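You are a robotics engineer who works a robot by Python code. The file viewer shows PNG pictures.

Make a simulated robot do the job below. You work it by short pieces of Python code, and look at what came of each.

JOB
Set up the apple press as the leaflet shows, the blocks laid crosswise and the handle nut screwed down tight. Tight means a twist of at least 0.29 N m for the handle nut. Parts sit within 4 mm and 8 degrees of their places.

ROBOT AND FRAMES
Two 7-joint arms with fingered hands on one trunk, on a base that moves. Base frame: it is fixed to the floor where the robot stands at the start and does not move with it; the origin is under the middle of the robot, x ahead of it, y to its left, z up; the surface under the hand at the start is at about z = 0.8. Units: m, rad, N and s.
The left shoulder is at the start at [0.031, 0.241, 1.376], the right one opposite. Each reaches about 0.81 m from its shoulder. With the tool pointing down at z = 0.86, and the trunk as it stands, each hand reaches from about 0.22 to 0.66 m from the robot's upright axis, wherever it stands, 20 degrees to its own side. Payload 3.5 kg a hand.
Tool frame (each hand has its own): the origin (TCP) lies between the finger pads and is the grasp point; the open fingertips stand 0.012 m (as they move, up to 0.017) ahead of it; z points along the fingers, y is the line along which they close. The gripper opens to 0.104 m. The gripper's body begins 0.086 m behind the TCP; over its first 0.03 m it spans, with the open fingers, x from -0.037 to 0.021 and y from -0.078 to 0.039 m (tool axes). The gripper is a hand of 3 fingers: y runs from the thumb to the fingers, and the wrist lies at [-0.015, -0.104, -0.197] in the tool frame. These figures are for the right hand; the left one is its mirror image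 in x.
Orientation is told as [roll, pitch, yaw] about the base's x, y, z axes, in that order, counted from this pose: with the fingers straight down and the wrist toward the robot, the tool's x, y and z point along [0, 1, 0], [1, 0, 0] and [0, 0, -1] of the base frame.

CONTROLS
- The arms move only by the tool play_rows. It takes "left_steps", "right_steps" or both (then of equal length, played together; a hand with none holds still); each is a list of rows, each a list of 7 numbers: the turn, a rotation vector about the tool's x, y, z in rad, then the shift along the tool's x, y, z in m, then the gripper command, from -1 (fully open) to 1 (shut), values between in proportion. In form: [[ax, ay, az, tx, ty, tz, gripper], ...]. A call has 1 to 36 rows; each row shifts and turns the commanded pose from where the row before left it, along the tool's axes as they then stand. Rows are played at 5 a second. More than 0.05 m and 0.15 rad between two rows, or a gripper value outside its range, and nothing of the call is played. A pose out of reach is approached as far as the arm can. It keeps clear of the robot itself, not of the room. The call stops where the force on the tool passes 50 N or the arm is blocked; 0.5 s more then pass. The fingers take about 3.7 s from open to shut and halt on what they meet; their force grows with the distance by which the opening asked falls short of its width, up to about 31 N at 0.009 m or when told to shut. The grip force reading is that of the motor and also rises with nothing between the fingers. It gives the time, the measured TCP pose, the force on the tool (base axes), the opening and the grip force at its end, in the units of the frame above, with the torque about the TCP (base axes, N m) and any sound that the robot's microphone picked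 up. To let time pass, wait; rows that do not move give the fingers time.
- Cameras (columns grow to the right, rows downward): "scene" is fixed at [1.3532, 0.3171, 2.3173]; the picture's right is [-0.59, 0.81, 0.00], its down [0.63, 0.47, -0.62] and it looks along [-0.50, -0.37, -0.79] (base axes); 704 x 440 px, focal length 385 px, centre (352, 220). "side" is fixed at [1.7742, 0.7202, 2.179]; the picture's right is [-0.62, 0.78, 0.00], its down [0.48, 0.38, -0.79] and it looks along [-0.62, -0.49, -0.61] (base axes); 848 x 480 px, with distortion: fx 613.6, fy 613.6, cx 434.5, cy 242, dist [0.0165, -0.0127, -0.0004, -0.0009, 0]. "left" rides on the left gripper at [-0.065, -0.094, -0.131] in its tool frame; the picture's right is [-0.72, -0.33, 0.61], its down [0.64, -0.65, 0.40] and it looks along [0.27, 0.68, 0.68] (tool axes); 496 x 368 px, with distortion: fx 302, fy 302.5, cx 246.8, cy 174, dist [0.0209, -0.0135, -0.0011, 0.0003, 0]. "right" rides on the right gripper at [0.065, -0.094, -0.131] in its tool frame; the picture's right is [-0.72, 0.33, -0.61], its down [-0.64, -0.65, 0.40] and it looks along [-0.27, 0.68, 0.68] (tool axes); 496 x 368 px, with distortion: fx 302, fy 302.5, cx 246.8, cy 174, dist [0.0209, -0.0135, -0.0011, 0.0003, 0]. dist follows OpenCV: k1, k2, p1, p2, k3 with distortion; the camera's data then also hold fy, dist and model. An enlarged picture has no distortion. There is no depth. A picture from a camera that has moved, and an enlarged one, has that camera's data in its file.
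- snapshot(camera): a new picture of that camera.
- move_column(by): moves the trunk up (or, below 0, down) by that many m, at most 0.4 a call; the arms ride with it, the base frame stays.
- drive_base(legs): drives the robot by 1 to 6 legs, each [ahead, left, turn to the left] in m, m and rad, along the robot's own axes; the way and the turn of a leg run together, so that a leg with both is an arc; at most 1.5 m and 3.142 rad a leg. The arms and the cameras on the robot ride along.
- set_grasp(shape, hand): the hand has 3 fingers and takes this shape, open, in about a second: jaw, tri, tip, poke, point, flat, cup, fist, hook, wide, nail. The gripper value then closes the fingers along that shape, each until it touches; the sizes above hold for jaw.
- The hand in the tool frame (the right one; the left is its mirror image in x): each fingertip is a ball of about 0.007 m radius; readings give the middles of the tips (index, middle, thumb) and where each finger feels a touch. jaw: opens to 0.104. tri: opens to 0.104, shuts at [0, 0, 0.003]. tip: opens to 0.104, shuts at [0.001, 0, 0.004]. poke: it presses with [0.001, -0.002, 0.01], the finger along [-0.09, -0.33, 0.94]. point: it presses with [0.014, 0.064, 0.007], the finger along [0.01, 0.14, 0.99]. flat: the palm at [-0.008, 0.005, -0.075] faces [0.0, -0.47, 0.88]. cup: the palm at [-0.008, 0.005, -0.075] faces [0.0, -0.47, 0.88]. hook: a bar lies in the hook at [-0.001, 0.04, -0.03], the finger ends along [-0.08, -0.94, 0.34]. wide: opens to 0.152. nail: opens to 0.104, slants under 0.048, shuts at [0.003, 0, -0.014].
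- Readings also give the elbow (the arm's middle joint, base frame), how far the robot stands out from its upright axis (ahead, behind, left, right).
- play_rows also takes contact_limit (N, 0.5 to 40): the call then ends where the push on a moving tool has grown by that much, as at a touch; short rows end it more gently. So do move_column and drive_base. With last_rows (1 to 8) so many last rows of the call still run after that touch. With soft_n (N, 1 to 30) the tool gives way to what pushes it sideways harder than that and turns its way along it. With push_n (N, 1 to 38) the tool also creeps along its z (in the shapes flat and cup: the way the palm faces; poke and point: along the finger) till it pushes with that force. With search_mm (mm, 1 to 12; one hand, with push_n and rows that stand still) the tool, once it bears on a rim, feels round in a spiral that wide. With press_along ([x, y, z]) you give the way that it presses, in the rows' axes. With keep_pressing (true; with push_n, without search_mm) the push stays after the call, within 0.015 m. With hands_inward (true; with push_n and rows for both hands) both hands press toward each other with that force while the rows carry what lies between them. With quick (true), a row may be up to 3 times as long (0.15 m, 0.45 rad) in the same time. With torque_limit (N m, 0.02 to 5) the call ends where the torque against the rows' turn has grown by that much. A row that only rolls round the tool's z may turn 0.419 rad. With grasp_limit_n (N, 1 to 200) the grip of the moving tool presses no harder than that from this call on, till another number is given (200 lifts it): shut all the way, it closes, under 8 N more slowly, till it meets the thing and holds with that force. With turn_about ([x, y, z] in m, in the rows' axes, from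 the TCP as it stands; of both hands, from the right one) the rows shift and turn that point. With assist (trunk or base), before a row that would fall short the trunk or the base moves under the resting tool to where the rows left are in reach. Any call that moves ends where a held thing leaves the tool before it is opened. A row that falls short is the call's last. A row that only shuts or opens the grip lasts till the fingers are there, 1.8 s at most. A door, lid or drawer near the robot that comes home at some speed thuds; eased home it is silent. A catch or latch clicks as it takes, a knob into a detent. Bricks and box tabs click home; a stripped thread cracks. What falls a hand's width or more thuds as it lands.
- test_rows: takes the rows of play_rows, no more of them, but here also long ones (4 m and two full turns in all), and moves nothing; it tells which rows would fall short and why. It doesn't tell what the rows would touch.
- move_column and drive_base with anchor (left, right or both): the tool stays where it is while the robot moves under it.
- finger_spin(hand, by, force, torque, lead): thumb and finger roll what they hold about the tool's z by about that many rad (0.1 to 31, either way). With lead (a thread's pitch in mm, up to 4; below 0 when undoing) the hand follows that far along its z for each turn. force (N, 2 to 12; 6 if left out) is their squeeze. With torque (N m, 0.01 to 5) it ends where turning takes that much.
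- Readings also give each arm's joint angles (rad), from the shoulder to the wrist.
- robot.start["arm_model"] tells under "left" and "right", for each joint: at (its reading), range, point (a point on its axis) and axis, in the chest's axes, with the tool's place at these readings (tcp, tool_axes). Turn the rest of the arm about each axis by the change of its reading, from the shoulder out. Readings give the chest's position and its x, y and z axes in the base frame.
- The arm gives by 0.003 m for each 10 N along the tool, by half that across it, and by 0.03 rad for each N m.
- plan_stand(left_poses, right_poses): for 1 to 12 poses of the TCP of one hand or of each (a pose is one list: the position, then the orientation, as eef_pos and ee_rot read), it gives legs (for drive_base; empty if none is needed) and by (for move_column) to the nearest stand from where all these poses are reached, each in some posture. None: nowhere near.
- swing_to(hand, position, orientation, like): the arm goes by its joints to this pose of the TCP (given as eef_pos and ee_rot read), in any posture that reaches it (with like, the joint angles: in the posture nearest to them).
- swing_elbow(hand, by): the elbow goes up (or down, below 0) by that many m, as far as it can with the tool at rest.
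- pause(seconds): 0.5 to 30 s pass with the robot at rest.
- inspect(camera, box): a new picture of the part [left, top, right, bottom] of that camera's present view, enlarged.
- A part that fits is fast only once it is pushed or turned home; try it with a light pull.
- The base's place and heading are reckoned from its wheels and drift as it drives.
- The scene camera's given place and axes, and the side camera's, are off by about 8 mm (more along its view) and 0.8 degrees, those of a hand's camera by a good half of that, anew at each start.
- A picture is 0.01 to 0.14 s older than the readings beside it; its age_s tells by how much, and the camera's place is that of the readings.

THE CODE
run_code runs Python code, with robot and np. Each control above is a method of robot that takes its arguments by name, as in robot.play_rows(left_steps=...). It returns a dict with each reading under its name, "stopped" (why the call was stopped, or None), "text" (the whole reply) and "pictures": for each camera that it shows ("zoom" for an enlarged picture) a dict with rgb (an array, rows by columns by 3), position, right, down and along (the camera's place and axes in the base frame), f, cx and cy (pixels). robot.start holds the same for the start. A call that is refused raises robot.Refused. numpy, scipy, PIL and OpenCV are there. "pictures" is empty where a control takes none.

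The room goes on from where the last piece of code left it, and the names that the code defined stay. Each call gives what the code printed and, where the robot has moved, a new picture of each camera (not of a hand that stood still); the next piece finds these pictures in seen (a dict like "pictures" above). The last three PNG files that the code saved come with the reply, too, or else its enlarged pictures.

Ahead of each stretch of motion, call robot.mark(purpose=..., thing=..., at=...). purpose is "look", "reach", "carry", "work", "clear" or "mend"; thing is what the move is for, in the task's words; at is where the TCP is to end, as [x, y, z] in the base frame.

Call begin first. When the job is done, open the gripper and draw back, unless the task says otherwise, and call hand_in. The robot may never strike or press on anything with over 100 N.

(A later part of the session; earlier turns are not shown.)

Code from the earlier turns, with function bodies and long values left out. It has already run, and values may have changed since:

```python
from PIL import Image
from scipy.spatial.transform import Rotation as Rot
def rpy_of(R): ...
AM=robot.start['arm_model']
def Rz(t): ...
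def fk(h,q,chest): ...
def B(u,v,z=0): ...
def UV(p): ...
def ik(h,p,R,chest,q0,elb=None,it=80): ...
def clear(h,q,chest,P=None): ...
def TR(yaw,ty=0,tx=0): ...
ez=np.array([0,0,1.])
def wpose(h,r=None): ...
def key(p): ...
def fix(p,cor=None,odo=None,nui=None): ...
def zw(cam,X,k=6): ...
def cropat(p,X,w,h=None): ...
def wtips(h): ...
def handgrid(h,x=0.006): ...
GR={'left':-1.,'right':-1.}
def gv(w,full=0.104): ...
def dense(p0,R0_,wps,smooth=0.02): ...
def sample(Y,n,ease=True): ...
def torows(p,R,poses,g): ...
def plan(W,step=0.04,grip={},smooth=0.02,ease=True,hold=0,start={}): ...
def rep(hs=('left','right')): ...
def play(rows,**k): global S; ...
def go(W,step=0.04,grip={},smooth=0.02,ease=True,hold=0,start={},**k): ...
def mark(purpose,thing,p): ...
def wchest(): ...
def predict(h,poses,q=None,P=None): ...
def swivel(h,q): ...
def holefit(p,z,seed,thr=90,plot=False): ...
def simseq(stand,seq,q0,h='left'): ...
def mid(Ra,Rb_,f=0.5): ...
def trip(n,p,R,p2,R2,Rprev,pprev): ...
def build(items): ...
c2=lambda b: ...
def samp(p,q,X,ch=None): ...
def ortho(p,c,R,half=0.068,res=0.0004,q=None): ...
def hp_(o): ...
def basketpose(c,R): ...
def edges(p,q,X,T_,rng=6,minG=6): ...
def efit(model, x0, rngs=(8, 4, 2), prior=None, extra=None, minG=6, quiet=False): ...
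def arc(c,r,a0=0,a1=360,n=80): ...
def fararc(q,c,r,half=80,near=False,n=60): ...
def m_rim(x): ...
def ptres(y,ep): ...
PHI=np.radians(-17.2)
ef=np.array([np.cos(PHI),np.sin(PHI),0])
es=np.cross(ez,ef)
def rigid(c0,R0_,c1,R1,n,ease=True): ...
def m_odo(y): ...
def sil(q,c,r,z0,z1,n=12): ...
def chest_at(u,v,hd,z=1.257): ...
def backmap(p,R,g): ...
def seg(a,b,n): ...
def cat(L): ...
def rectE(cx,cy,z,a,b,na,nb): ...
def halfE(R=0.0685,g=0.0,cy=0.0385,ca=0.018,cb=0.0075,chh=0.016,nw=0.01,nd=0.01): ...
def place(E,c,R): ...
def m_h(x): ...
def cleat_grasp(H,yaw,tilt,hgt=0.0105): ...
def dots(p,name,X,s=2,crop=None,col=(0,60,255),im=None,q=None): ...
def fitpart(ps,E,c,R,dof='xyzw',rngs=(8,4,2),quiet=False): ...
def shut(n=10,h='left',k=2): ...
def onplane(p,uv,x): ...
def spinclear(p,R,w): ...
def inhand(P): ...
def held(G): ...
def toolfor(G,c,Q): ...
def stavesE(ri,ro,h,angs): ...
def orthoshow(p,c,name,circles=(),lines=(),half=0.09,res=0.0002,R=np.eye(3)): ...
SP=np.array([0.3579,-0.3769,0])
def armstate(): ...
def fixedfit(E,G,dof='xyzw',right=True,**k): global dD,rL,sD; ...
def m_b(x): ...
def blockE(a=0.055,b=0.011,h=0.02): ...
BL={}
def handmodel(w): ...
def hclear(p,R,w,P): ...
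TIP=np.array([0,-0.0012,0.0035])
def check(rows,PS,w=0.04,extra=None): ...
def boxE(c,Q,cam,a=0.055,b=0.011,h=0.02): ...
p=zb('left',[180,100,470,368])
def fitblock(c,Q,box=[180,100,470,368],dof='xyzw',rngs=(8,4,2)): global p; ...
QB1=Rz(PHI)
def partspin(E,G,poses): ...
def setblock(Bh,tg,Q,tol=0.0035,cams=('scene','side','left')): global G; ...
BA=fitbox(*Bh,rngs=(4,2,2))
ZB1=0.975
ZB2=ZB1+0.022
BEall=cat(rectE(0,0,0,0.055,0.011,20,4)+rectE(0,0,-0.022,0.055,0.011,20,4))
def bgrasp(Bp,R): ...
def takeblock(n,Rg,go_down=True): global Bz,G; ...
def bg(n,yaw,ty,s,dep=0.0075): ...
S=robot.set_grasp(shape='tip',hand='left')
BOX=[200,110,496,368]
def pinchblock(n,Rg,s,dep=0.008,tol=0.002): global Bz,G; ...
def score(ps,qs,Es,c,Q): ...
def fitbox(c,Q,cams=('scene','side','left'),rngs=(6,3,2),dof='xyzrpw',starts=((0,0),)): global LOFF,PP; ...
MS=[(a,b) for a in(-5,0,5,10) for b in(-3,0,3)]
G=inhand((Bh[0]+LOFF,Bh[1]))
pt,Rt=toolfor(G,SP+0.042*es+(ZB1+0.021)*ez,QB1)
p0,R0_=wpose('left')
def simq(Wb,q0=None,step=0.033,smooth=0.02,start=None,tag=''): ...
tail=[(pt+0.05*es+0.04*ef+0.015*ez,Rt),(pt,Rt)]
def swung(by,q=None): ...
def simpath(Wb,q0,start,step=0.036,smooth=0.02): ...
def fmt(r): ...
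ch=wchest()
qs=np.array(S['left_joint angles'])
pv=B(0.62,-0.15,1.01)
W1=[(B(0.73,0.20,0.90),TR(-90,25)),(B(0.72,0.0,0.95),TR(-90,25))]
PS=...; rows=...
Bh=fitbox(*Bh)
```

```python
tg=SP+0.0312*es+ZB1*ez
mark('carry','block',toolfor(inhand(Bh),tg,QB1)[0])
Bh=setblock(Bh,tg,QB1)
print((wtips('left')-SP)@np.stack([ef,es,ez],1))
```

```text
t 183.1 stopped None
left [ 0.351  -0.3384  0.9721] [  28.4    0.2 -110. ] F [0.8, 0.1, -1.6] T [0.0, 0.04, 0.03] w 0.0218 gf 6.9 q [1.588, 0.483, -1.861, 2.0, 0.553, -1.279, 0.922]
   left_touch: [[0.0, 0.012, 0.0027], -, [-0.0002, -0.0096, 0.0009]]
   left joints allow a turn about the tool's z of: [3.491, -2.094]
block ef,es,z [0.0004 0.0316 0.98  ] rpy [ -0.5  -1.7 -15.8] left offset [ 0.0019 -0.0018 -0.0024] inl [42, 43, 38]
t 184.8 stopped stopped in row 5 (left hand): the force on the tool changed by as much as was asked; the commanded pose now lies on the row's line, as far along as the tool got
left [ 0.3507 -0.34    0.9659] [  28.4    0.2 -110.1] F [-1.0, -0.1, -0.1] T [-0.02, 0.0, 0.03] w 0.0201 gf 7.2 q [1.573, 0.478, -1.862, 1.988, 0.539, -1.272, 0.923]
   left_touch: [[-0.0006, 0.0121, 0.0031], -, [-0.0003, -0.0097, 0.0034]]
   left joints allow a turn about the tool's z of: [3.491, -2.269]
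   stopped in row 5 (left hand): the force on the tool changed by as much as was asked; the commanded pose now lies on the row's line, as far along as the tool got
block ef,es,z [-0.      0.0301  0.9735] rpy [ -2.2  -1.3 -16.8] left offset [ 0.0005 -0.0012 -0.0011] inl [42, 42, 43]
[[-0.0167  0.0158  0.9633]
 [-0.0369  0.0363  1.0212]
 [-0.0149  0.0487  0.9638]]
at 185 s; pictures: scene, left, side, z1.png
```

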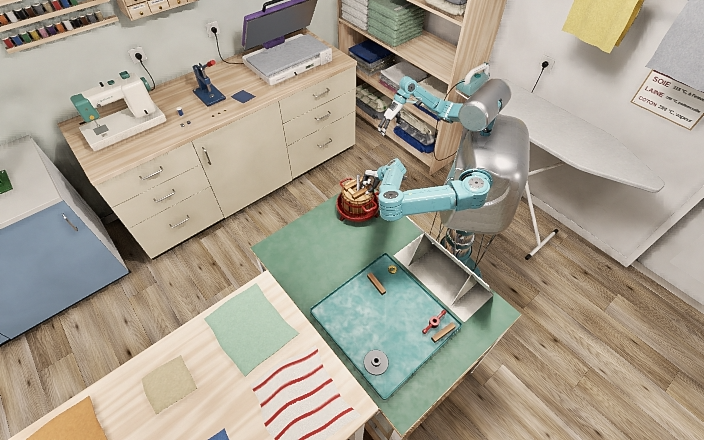

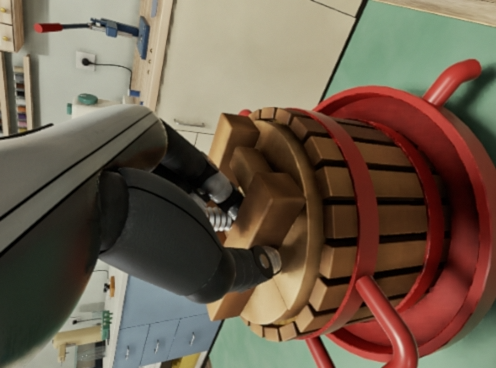

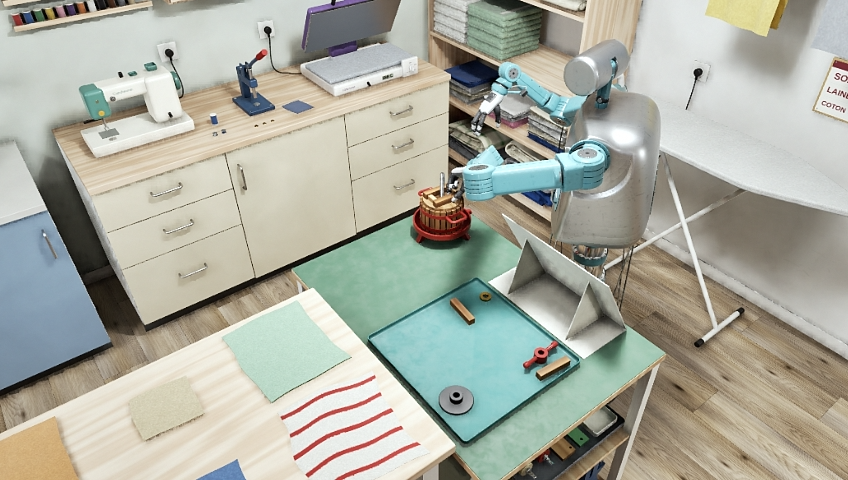

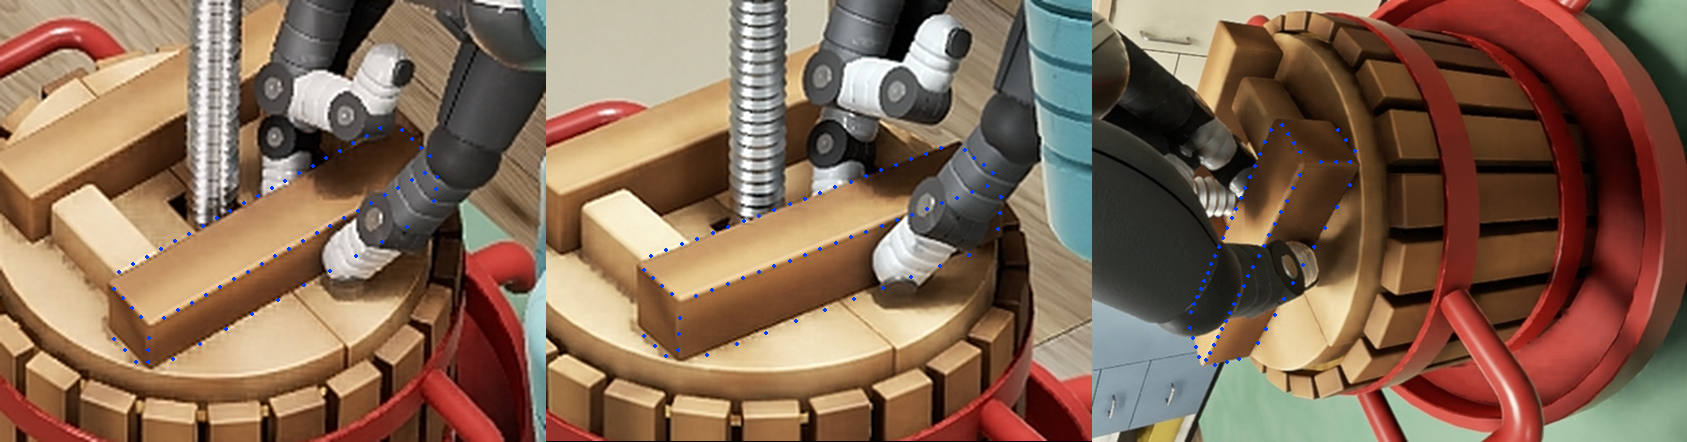

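```python
print(TIP,BOX)
p0,R0_=wpose('left'); q0=np.array(S['left_joint angles'])
pg,Rg=bg('b1',-19.9,-18,0.018)
for mid in [(0.60,-0.14,1.03,-75),(0.62,-0.12,1.03,-60),(0.58,-0.15,1.04,-85)]:
    Wb=[(p0+0.035*ez,R0_),(p0+0.055*ez+0.04*es,TR(-105,22)),(B(*mid[:3]),TR(mid[3],5)),(pg+0.08*ez,Rg),(pg+0.03*ez,Rg)]
    r=simpath(Wb,q0,(p0,R0_)); print(mid,fmt(r))
    for sgn in (1,-1):
        Rt=TR(-17.2,-18); pt=SP+sgn*0.031*ef+(ZB2-0.008)*ez+0.018*es-Rt@TIP
        Wc=[(pg,Rg),(pg+0.06*ez,Rg),(B(0.64,-0.10,1.02),Rg),(pt+0.08*es+0.03*ez,Rt),(pt+0.02*ez,Rt),(pt,Rt)]
        r2=simpath(Wc,r['q'],(pg+0.03*ez,Rg)); print('   ',sgn,fmt(r2),spinclear(pt,Rt,0.022).round(3),spinclear(pt,Rt,0.032).round(3))
print(UV(pg),UV(p0))
```

```text
[ 0.     -0.0012  0.0035] [200, 110, 496, 368]
(0.6, -0.14, 1.03, -75) q=[ 1.3  1.6 -2.1  2.1 -0.1 -0.8  2.5] sw=123.8 cl=0.047 lim=0.23 dq=0.16 L=0.68 JL=6.8
    1 q=[ 1.5  0.4 -1.7  1.8  0.8 -1.7  2.4] sw=94.4 cl=0.060 lim=0.24 dq=0.15 L=0.63 JL=6.2 [0.053 0.045 0.038 0.06  0.038 0.036 0.006 0.004 0.006 0.041 0.057 0.07  0.09 ] [0.053 0.049 0.043 0.06  0.038 0.036 0.006 0.003 0.003 0.041 0.057 0.07  0.09 ]
    -1 q=[ 1.5  0.3 -1.7  1.8  0.8 -1.8  2.6] sw=93.3 cl=0.060 lim=0.08 dq=0.15 L=0.69 JL=6.8 [0.007 0.003 0.005 0.022 0.022 0.028 0.046 0.04  0.034 0.02  0.039 0.1   0.131] [0.007 0.003 0.004 0.022 0.022 0.028 0.048 0.044 0.039 0.02  0.039 0.1   0.131]
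(0.62, -0.12, 1.03, -60) q=[ 1.3  1.6 -2.1  2.1 -0.1 -0.8  2.5] sw=123.9 cl=0.057 lim=0.24 dq=0.17 L=0.68 JL=6.7
    1 q=[ 1.5  0.4 -1.7  1.8  0.8 -1.7  2.4] sw=93.7 cl=0.061 lim=0.23 dq=0.15 L=0.63 JL=6.1 [0.053 0.045 0.038 0.06  0.038 0.036 0.006 0.004 0.006 0.041 0.057 0.07  0.09 ] [0.053 0.049 0.043 0.06  0.038 0.036 0.006 0.003 0.003 0.041 0.057 0.07  0.09 ]
    -1 q=[ 1.5  0.3 -1.7  1.8  0.8 -1.8  2.5] sw=92.6 cl=0.061 lim=0.08 dq=0.15 L=0.69 JL=6.8 [0.007 0.003 0.005 0.022 0.022 0.028 0.046 0.04  0.034 0.02  0.039 0.1   0.131] [0.007 0.003 0.004 0.022 0.022 0.028 0.048 0.044 0.039 0.02  0.039 0.1   0.131]
(0.58, -0.15, 1.04, -85) q=[ 1.3  1.6 -2.2  2.1 -0.1 -0.8  2.5] sw=123.6 cl=0.040 lim=0.22 dq=0.15 L=0.70 JL=7.2
    1 q=[ 1.6  0.4 -1.7  1.8  0.8 -1.7  2.4] sw=95.4 cl=0.060 lim=0.25 dq=0.16 L=0.63 JL=6.2 [0.053 0.045 0.038 0.06  0.038 0.036 0.006 0.004 0.006 0.041 0.057 0.07  0.09 ] [0.053 0.049 0.043 0.06  0.038 0.036 0.006 0.003 0.003 0.041 0.057 0.07  0.09 ]
    -1 q=[ 1.5  0.3 -1.7  1.8  0.8 -1.8  2.6] sw=94.3 cl=0.060 lim=0.10 dq=0.15 L=0.69 JL=6.8 [0.007 0.003 0.005 0.022 0.022 0.028 0.046 0.04  0.034 0.02  0.039 0.1   0.131] [0.007 0.003 0.004 0.022 0.022 0.028 0.048 0.044 0.039 0.02  0.039 0.1   0.131]
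[0.6546 0.1159 0.8211] [ 0.423  -0.2443  0.9659]
at 185 s; pictures: none, as the robot has not moved
```

```python
p0,R0_=wpose('left')
Wb=[(p0+0.035*ez,R0_),(p0+0.06*ez+0.045*es,TR(-105,22)),(B(0.62,-0.12,1.02),TR(-60,5)),(pg+0.08*ez,Rg),(pg+0.03*ez,Rg)]
rows,PS=plan({'left':Wb},step=0.033,smooth=0.012,grip={'left':gv(0.040)})
for i,(pp,RR) in enumerate(PS['left']):
    if (pp-p0)@es<0.03: rows['left'][i][6]=gv(0.0275)
print([((pp-p0)@np.stack([ef,es,ez],1)).round(3).tolist() for pp,_ in PS['left'][:5]])
ok=check(rows,PS,0.028)
if ok:
    mark('clear','block',p0+0.035*ez)
    play({'left':[[0,0,0,0,0,0,gv(0.0275)]]*2})
    print((wtips('left')-SP)@np.stack([ef,es,ez],1))
    BB=fitbox(*Bh)
```

```text
[[-0.0, 0.0, 0.012], [0.0, 0.01, 0.039], [0.001, 0.035, 0.054], [0.015, 0.052, 0.059], [0.037, 0.062, 0.059]]
23 rows q [ 1.26  1.64 -2.13  2.1  -0.06 -0.77  2.46] sw 123.9 err 0.0 clear [0.125 0.06  0.066 0.055 0.142] lim [1.3  0.8  0.44 0.24 2.01 0.65 0.54] dq 0.15 spin 0.0052 every row is in reach
t 186.3 stopped None
left [ 0.3508 -0.34    0.9659] [  28.4    0.2 -110. ] F [0.2, -0.3, -0.6] T [-0.02, 0.0, -0.02] w 0.0287 gf 0.1 q [1.573, 0.478, -1.862, 1.988, 0.538, -1.272, 0.923]
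   left_mean force: [-0.01, 0.02, 0.27]
   right_mean force: [-0.12, 0.11, -0.02]
   left joints allow a turn about the tool's z of: [3.491, -2.269]
[[-0.0173  0.0122  0.963 ]
 [-0.0327  0.0388  1.0135]
 [-0.0157  0.0538  0.9625]]
block ef,es,z [-0.      0.0301  0.9736] rpy [ -2.   -1.2 -17. ] left offset [ 0.0003 -0.0008 -0.0008] inl [50, 48, 37]
at 186 s; pictures: scene, left, side, z1.png
```

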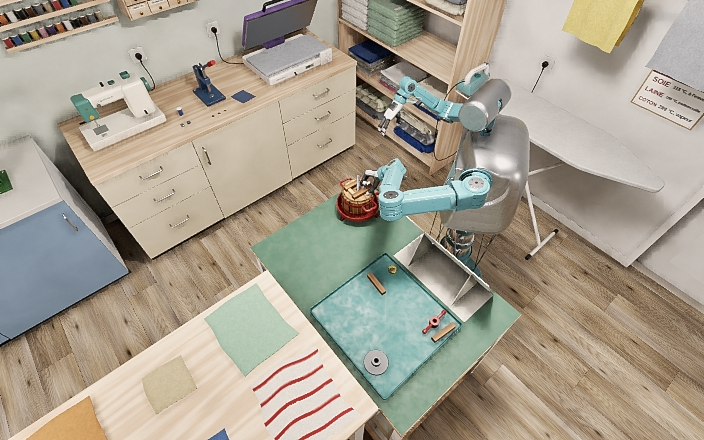

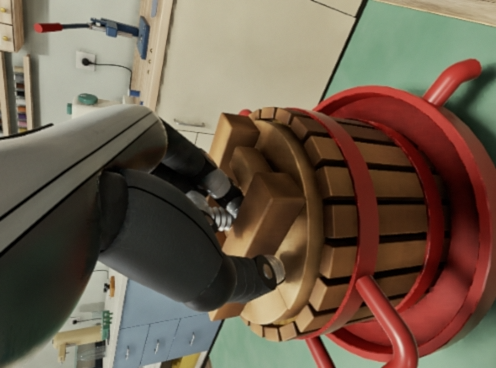

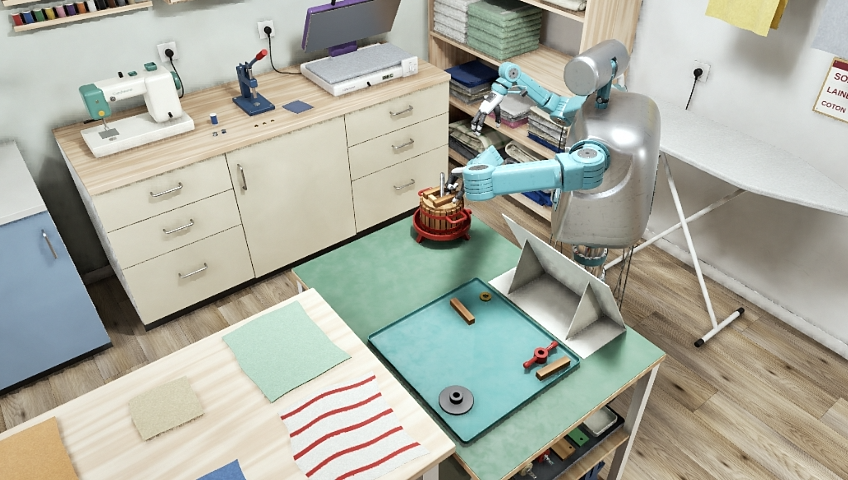

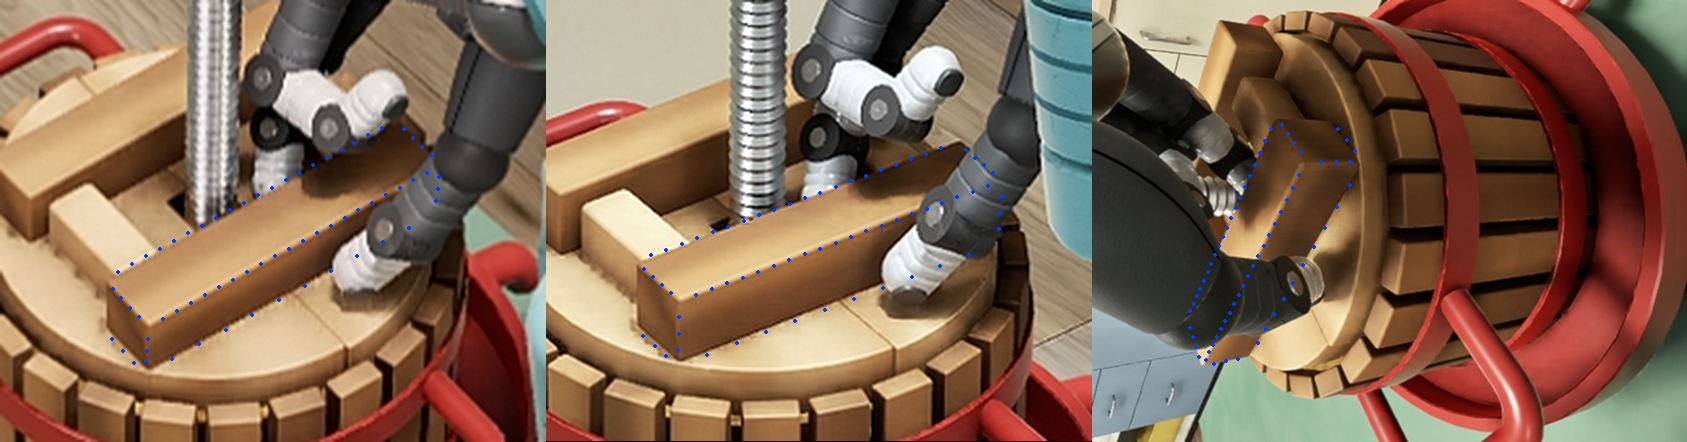

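```python
p0,R0_=wpose('left')
def withlift(p0,R0_,lifts,Wb,step=0.033,smooth=0.015,g=None,g0=None):
    pre=[(p0+z*ez,R0_) for z in lifts]; g=GR['left'] if g is None else g; g0=GR['left'] if g0 is None else g0
    Y,L=dense(*pre[-1],Wb,smooth); n=int(np.ceil(L/step))+1
    k=np.arange(n)+0.5; w=np.minimum(1,np.minimum((k+0.7)/1.8,(n-k)/2.4)+0.08); f=np.cumsum(w)/w.sum()
    Z_=np.stack([np.interp(f*399,np.arange(400),Y[:,j]) for j in range(7)],1); P_=pre+[(z[:3],Rot.from_quat(z[3:]).as_matrix()) for z in Z_]
    return {'left':torows(p0,R0_,P_,[g0]*len(pre)+[g]*n)},{'left':P_}
Wb=[(p0+0.045*ez+0.005*es,R0_),(p0+0.06*ez+0.045*es,TR(-105,22)),(B(0.62,-0.12,1.02),TR(-60,5)),(pg+0.08*ez,Rg),(pg+0.03*ez,Rg)]
rows,PS=withlift(p0,R0_,[0.005,0.015,0.028],Wb,g=gv(0.040))
for i in range(5): rows['left'][i][6]=gv(0.0275)
if check(rows,PS,0.029):
    mark('reach','block',pg+0.03*ez); play(rows); armstate()
    BB=fitbox(SP+0.031*es+ZB1*ez,QB1,cams=('scene','side'),dof='xyw'); Image.open('z1.png').save('z2.png')
    BA2=fitbox(*BA,cams=('scene','side'),dof='xyw')
    Bz=fitblock(*BL['b1'],dof='xyzw',box=BOX); dots(p,'z3.png',place(boxE(*Bz,fix(p)['position']),*Bz)[0],s=1.3); print(BL['b1'][0])
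```

```text
25 rows q [ 1.26  1.64 -2.13  2.1  -0.06 -0.77  2.46] sw 123.9 err 0.0 clear [0.123 0.06  0.066 0.055 0.142] lim [1.3  0.8  0.44 0.24 2.02 0.65 0.54] dq 0.15 spin 0.005 every row is in reach
t 191.8 stopped None
left [ 0.6628 -0.0467  0.8521] [-18.    0.2 -20.2] F [0.1, -0.2, -1.1] T [0.01, 0.01, 0.0] w 0.0399 gf 0.1 q [1.265, 1.658, -2.124, 2.1, -0.049, -0.757, 2.442]
   left joints allow a turn about the tool's z of: [0.524, -1.571]
swivel 123.7 clear [0.132 0.061 0.071 0.091 0.142] chest [0.0986, 0.0771, 1.2601]
block ef,es,z [0.0004 0.0315 0.975 ] rpy [  0.    0.  -18.1] left offset [0. 0. 0.] inl [51, 52]
block ef,es,z [-0.001  -0.0308  0.9752] rpy [ -1.1  -0.  -16.7] left offset [0. 0. 0.] inl [54, 53]
xyzw c [ 0.6574 -0.0637  0.8225] rpy [ 0.    0.   70.11] inl 48 / 64 med 0.25
[ 0.6555 -0.0646  0.8253]
at 192 s; pictures: scene, left, side, z2.png, z1.png, z3.png
```

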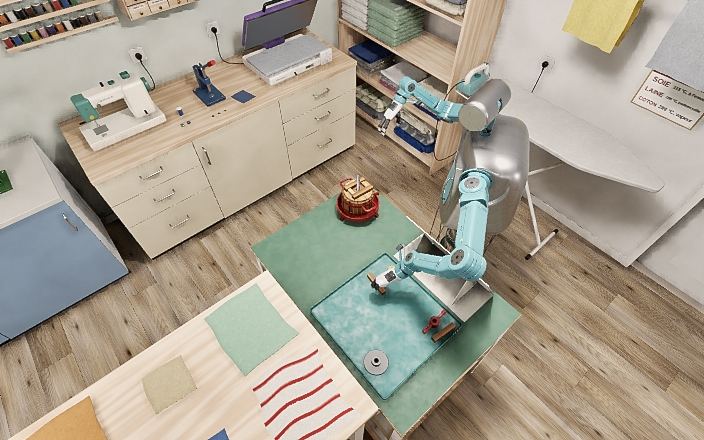

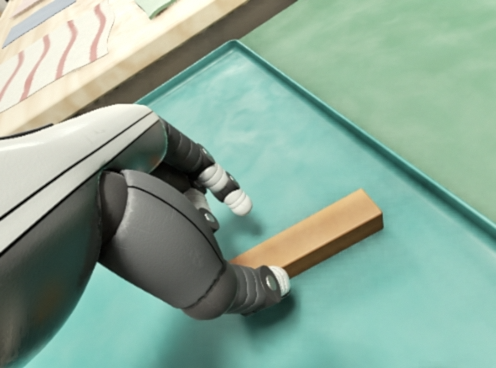

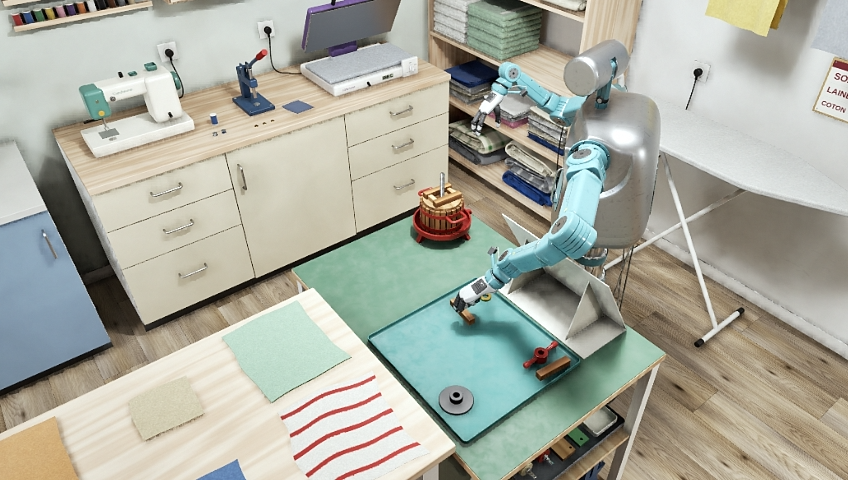

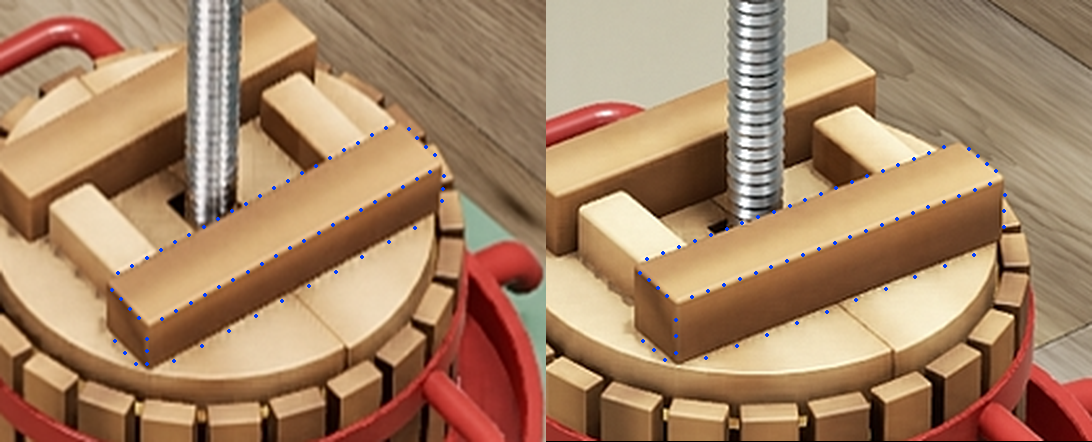

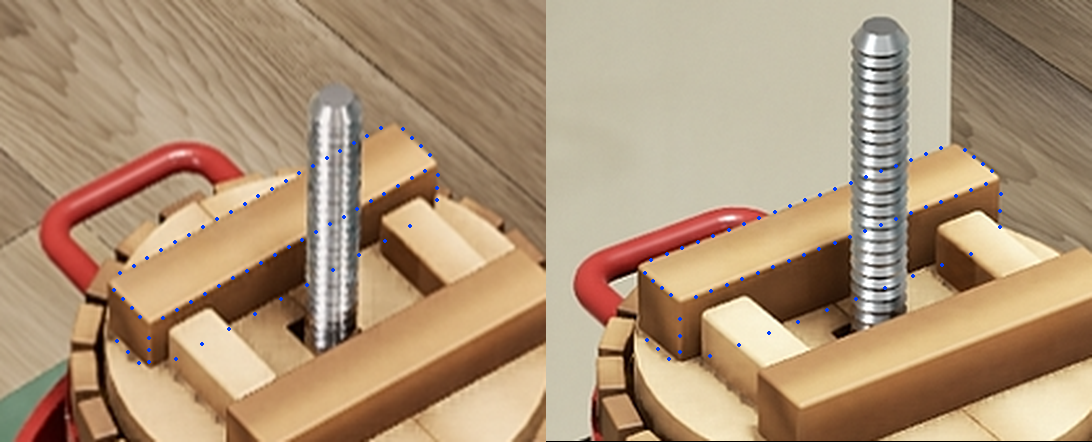

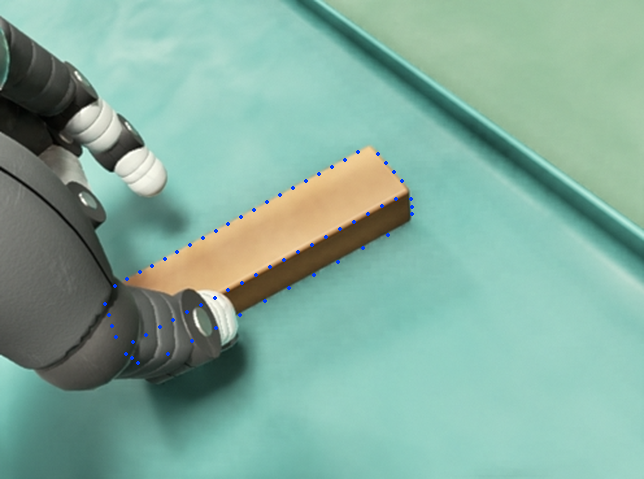

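```python
mark('reach','block',pg)
ok=pinchblock('b1',Rg,0.0175); print(ok,G)
```

```text
xyz c [ 0.6574 -0.0636  0.8226] rpy [ 0.    0.   70.13] inl 49 / 64 med 0.25
t 193.3 stopped None
left [ 0.6648 -0.0475  0.8174] [-18.    0.2 -19.6] F [-0.5, -0.9, 0.8] T [0.01, 0.02, 0.02] w 0.0399 gf 0.2 q [1.211, 1.545, -2.171, 1.991, -0.164, -0.761, 2.621]
   left joints allow a turn about the tool's z of: [0.698, -1.571]
xyz c [ 0.6572 -0.0644  0.8213] rpy [ 0.    0.   70.13] inl 48 / 64 med 0.5
[[ 0.0177 -0.0291 -0.0081]
 [ 0.018   0.0262 -0.007 ]]
t 195.3 stopped None
left [ 0.6646 -0.0476  0.8176] [-18.    0.2 -19.6] F [0.3, -0.2, -0.3] T [0.0, 0.03, -0.02] w 0.0176 gf 7.1 q [1.211, 1.545, -2.171, 1.993, -0.162, -0.763, 2.621]
   left_mean force: [0.02, -0.03, 0.1]
   left_touch: [[0.0003, 0.0118, 0.0043], -, [-0.0002, -0.0105, 0.0031]]
   right_mean force: [-0.45, 0.08, 0.06]
   left joints allow a turn about the tool's z of: [0.698, -1.571]
[[-0.0003, 0.0181, 0.0039], [0.0083, -0.0041, -0.0541], [-0.0002, -0.0163, 0.0027]]
xyw c [ 0.661  -0.0668  0.8213] rpy [ 0.    0.   71.22] inl 26 / 64 med 0.75
[[ 0.0175 -0.0153 -0.0074]
 [ 0.0185  0.0191 -0.0062]]
True (array([-0.0195,  0.0031,  0.0024]), array([[ 0.9507, -0.0129, -0.3098],
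       [-0.0146, -0.9999, -0.003 ],
       [-0.3097,  0.0074, -0.9508]]))
at 195 s; pictures: scene, left, side, z1.png
```

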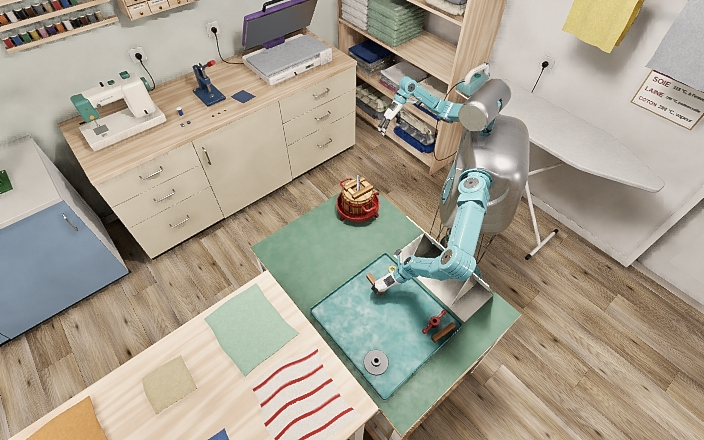

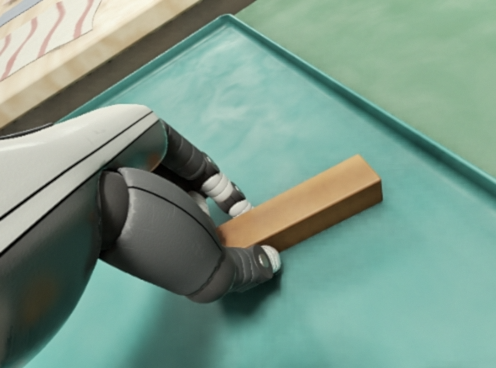

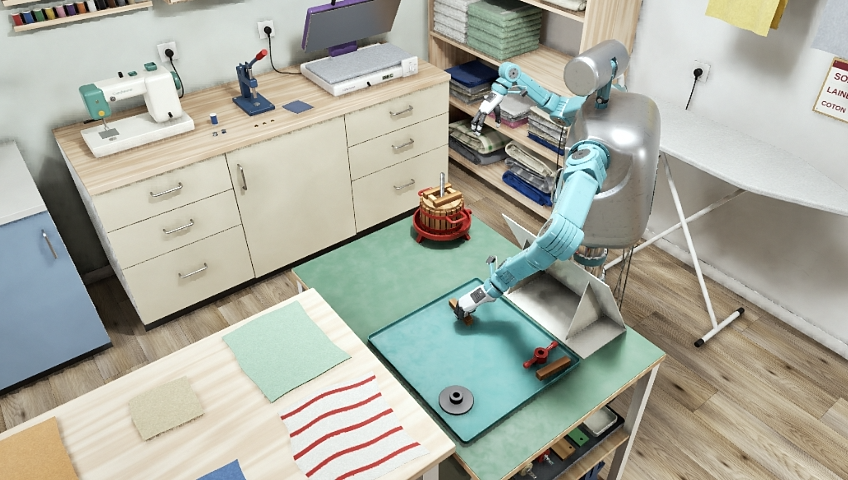

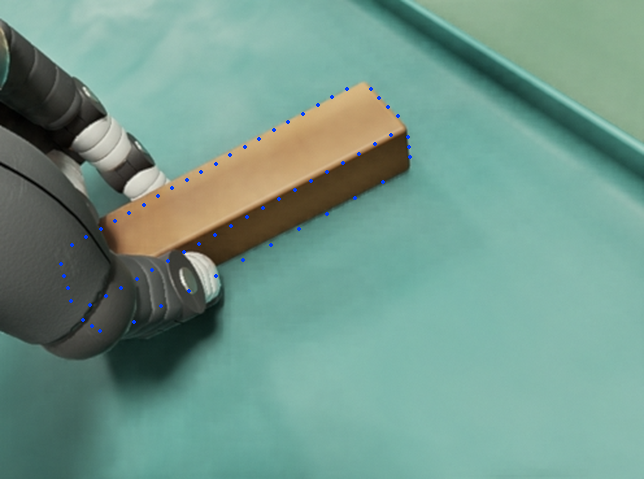

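```python
QB2=Rz(PHI+np.pi/2); print(PHI, np.array(AM['left']['range'])[6])
tg=SP-0.031*ef+ZB2*ez
pt,Rt=toolfor(G,tg,QB2); p0,R0_=wpose('left')
hov=pt+0.026*ez-0.009*ef+0.005*es
Wb=[(p0+0.07*ez,R0_),(B(0.63,-0.10,1.02),Rt),(hov+0.11*es+0.015*ez,Rt),(hov,Rt)]
rows,PS=withlift(p0,R0_,[0.003,0.009,0.02],Wb,step=0.03,smooth=0.02)
ok=check(rows,PS,0.022); cs=partspin(BEall,G,PS['left']); print(cs,[UV(a).round(2).tolist() for a,b in PS['left'][::2]])
```

```text
-0.30019663134302466 [-3.002  3.002]
26 rows q [ 1.58  0.29 -1.67  1.9   0.85 -1.85  2.57] sw 93.7 err 0.0 clear [0.12  0.062 0.067 0.071 0.098] lim [1.38 0.7  0.4  0.13 1.98 0.02 0.28] dq 0.13 spin 0.012 every row is in reach
0.021001178788104133 [[0.66, 0.12, 0.82], [0.66, 0.12, 0.84], [0.66, 0.11, 0.89], [0.65, 0.06, 0.92], [0.64, 0.01, 0.95], [0.64, -0.04, 0.98], [0.63, -0.09, 1.01], [0.59, -0.11, 1.02], [0.53, -0.12, 1.03], [0.47, -0.13, 1.03], [0.42, -0.14, 1.03], [0.4, -0.19, 1.03], [0.4, -0.24, 1.02]]
at 195 s; pictures: scene, side
```

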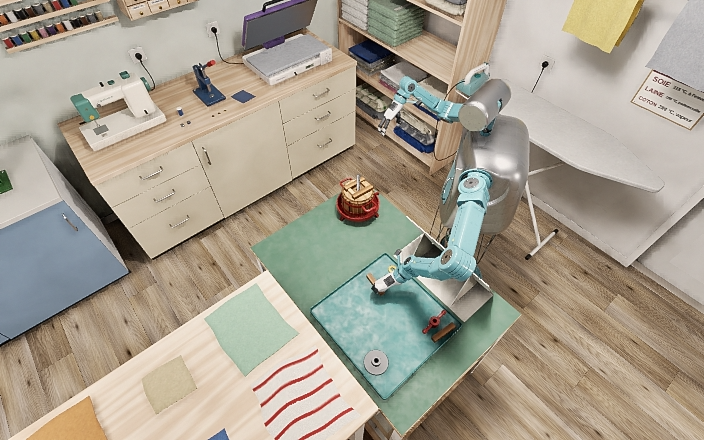

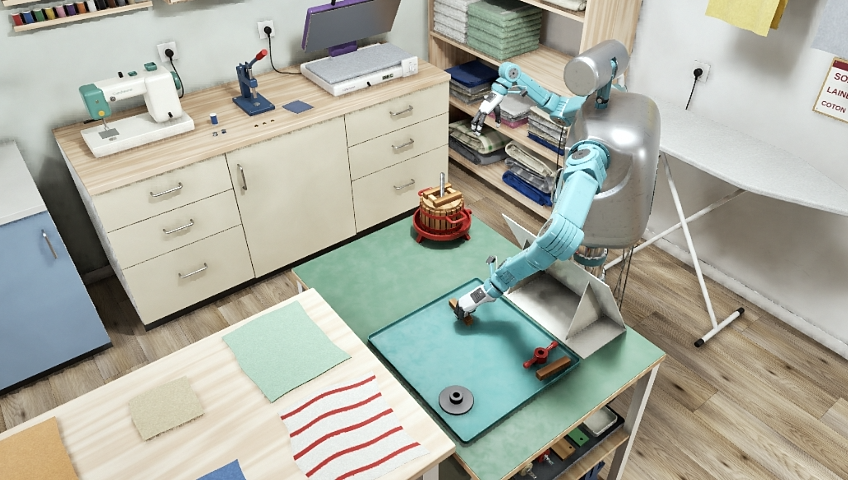

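```python
hov=pt+0.022*ez-0.007*ef+0.004*es
Wb=[(p0+0.07*ez,R0_),(B(0.62,-0.10,1.01),Rt),(hov+0.09*es+0.004*ez,Rt),(hov,Rt)]
rows,PS=withlift(p0,R0_,[0.003,0.009,0.02],Wb,step=0.03,smooth=0.015)
ok=check(rows,PS,0.022); cs=partspin(BEall,G,PS['left']); print(cs)
if ok and cs>0.012:
    mark('carry','block',pt); play(rows); armstate()
    Bh=fitbox(*held(G),starts=MS); print((wtips('left')-SP)@np.stack([ef,es,ez],1))
```

```text
25 rows q [ 1.53  0.3  -1.64  1.89  0.81 -1.86  2.54] sw 91.3 err 0.0 clear [0.111 0.06  0.065 0.067 0.106] lim [1.4  0.7  0.4  0.2  2.04 0.03 0.33] dq 0.13 spin 0.0106 every row is in reach
0.019007598264897875
t 200.8 stopped None
left [ 0.326  -0.3427  1.0137] [-18.   -0.2 -18.1] F [0.3, -0.3, 0.5] T [0.01, 0.0, -0.03] w 0.0167 gf 6.8 q [1.548, 0.297, -1.662, 1.892, 0.815, -1.854, 2.553]
   left_touch: [[0.0008, 0.0113, 0.0047], -, [-0.0007, -0.0106, 0.0028]]
   left joints allow a turn about the tool's z of: [6.283, -0.698]
swivel 92.5 clear [0.114 0.121 0.214 0.312 0.22 ] chest [0.0986, 0.0771, 1.2603]
block ef,es,z [-0.0432 -0.0024  1.0143] rpy [-0.8 -4.1 71.3] left offset [0.0071 0.0016 0.0009] inl [45, 22, 43]
[[-0.0225  0.0214  1.0101]
 [-0.0439  0.0486  1.0659]
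 [-0.0556  0.0215  1.0109]]
at 201 s; pictures: scene, left, side, z1.png
```

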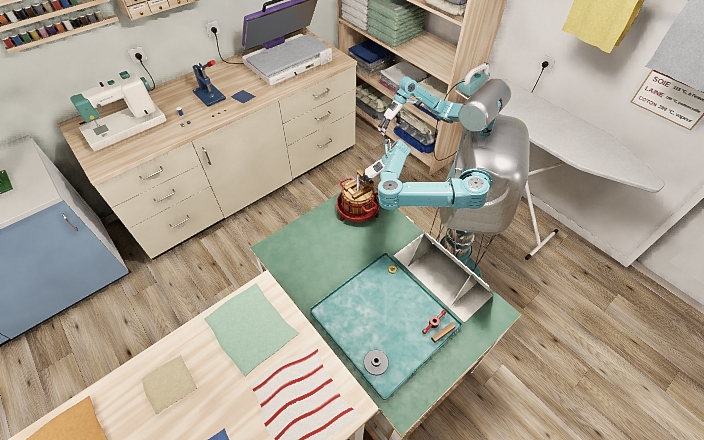

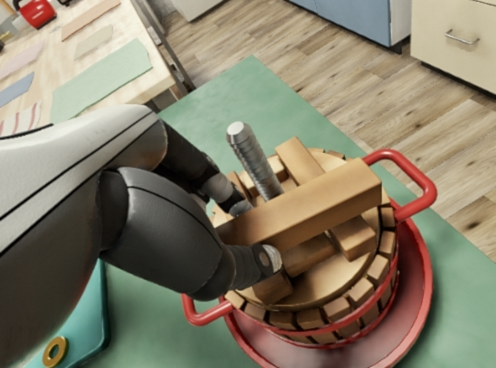

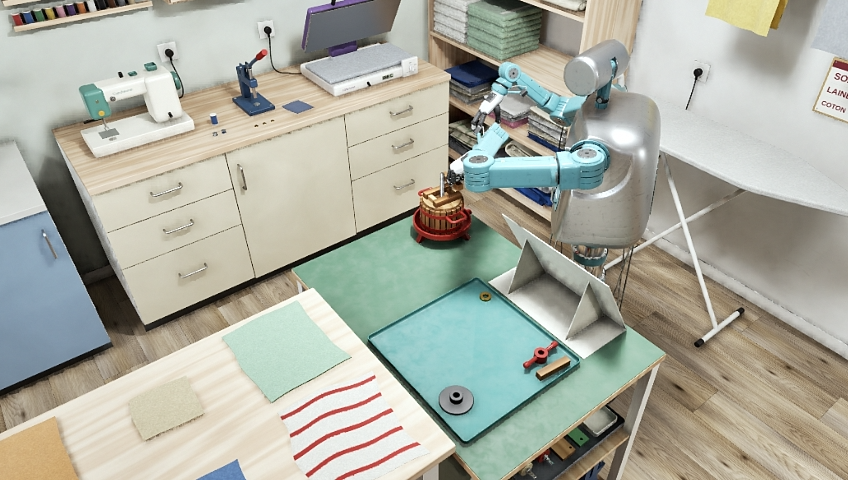

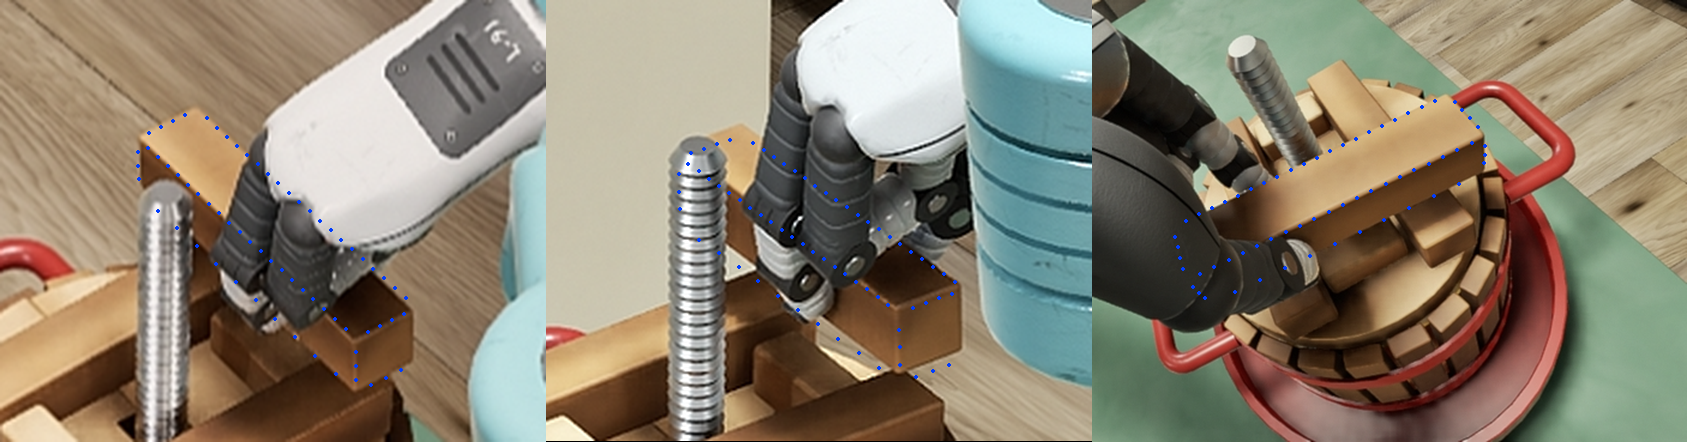

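```python
def loc(a,b,z): return SP+a*ef+b*es+z*ez
def L3(X): return ((np.array(X)-SP)@np.stack([ef,es,ez],1)).round(4)
for z in (1.017,1.020):
    Bh=fitbox(loc(-0.039,0.003,z),Bh[1],starts=((0,0),(2,0),(-2,0)))
```

```text
block ef,es,z [-0.0422 -0.0012  1.0161] rpy [-0.9 -3.8 71.3] left offset [0.0053 0.0014 0.0001] inl [44, 21, 42]
block ef,es,z [-0.0395  0.0018  1.0207] rpy [-0.2 -3.7 71.2] left offset [ 0.001   0.0004 -0.0029] inl [44, 35, 43]
at 201 s; pictures: z1.png
```

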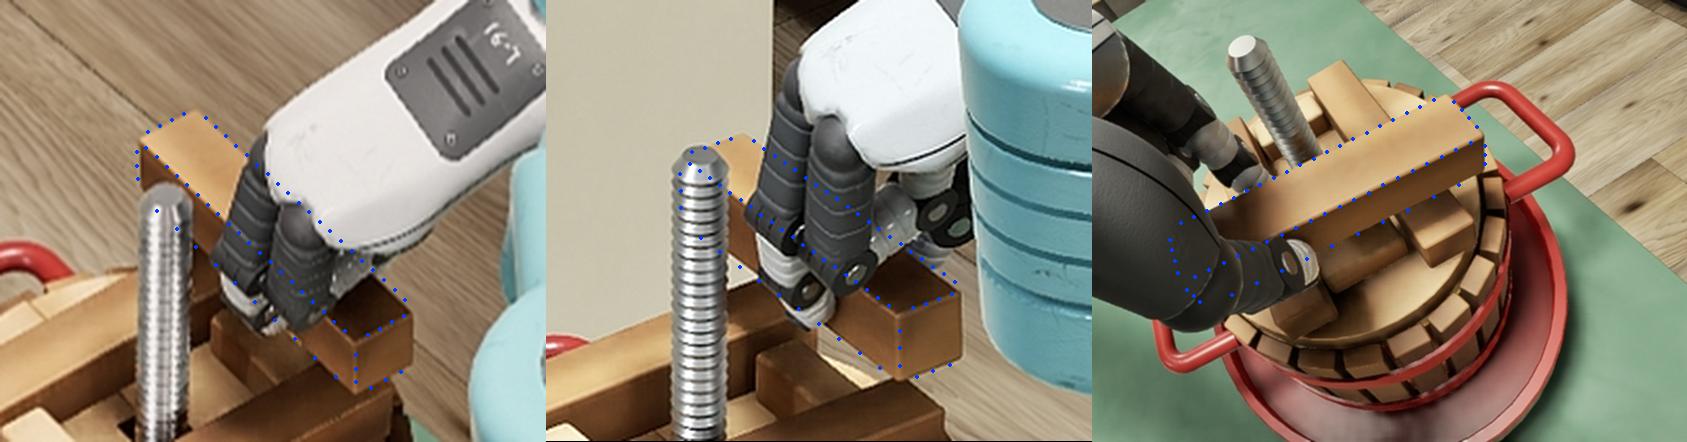

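```python
def setblock(Bh,tg,Q,tol=0.0035,cams=('scene','side','left'),up=0.006,over=0.007):
    global G
    G=inhand(Bh); pt,Rt=toolfor(G,tg+up*ez,Q)
    rows,PS=plan({'left':[(pt,Rt)]},step=0.007,hold=1)
    if not check(rows,PS,0.02): return Bh
    play(rows)
    Bh=fitbox(*held(G),cams=cams,rngs=(4,2,2)); G=inhand(Bh); d=tg-Bh[0]; print(L3(wtips('left')))
    if np.linalg.norm(d[:2])<tol:
        p0=wpose('left')[0]; dxy=np.array([d[0],d[1],0])
        go({'left':[(p0+dxy-0.002*ez,None),(p0+d-over*ez,None)]},step=0.002,smooth=0,ease=False,contact_limit=2)
        Bh=fitbox(*held(G),cams=cams,rngs=(4,2,2)); print(L3(wtips('left')))
    return Bh
Bh=setblock(Bh,loc(-0.031,-0.0005,0.995),QB2)
```

```text
7 rows q [ 1.5   0.32 -1.7   1.89  0.72 -1.8   2.62] sw 92.5 err 0.0 clear [0.103 0.104 0.205 0.301 0.216] lim [1.42 0.7  0.87 0.62 2.06 0.16 0.38] dq 0.02 spin 0.0063 every row is in reach
t 202.3 stopped None
left [ 0.3316 -0.3469  0.9924] [-21.8   0.1 -16.6] F [0.5, 1.1, -0.4] T [-0.02, 0.0, 0.03] w 0.019 gf 7.2 q [1.51, 0.321, -1.709, 1.899, 0.728, -1.798, 2.627]
   left_touch: [[-0.0004, 0.012, 0.0042], -, [0.0004, -0.0099, 0.0022]]
   left joints allow a turn about the tool's z of: [6.283, -0.698]
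block ef,es,z [-0.0326  0.0003  1.0003] rpy [ 1.2 -0.8 71.1] left offset [ 0.002  -0.0001 -0.0017] inl [38, 28, 44]
[[-0.0159  0.0194  0.9889]
 [-0.0377  0.0497  1.0428]
 [-0.0499  0.0191  0.9889]]
t 203.8 stopped stopped in row 5 (left hand): the force on the tool changed by as much as was asked; the commanded pose now lies on the row's line, as far along as the tool got
left [ 0.3339 -0.3472  0.9885] [-21.8   0.1 -16.6] F [-0.4, -0.8, 0.4] T [-0.02, 0.01, -0.03] w 0.0192 gf 6.7 q [1.499, 0.323, -1.714, 1.89, 0.717, -1.789, 2.623]
   left_touch: [[0.0002, 0.0121, 0.0045], -, [-0.0003, -0.0103, 0.0027]]
   left joints allow a turn about the tool's z of: [6.283, -0.698]
   stopped in row 5 (left hand): the force on the tool changed by as much as was asked; the commanded pose now lies on the row's line, as far along as the tool got
block ef,es,z [-0.0316 -0.0002  0.9966] rpy [-0.6 -0.9 71. ] left offset [ 0.0019 -0.0005 -0.002 ] inl [39, 37, 46]
[[-0.0136  0.0198  0.985 ]
 [-0.0354  0.05    1.0389]
 [-0.0476  0.0195  0.985 ]]
at 204 s; pictures: scene, left, side, z1.png
```

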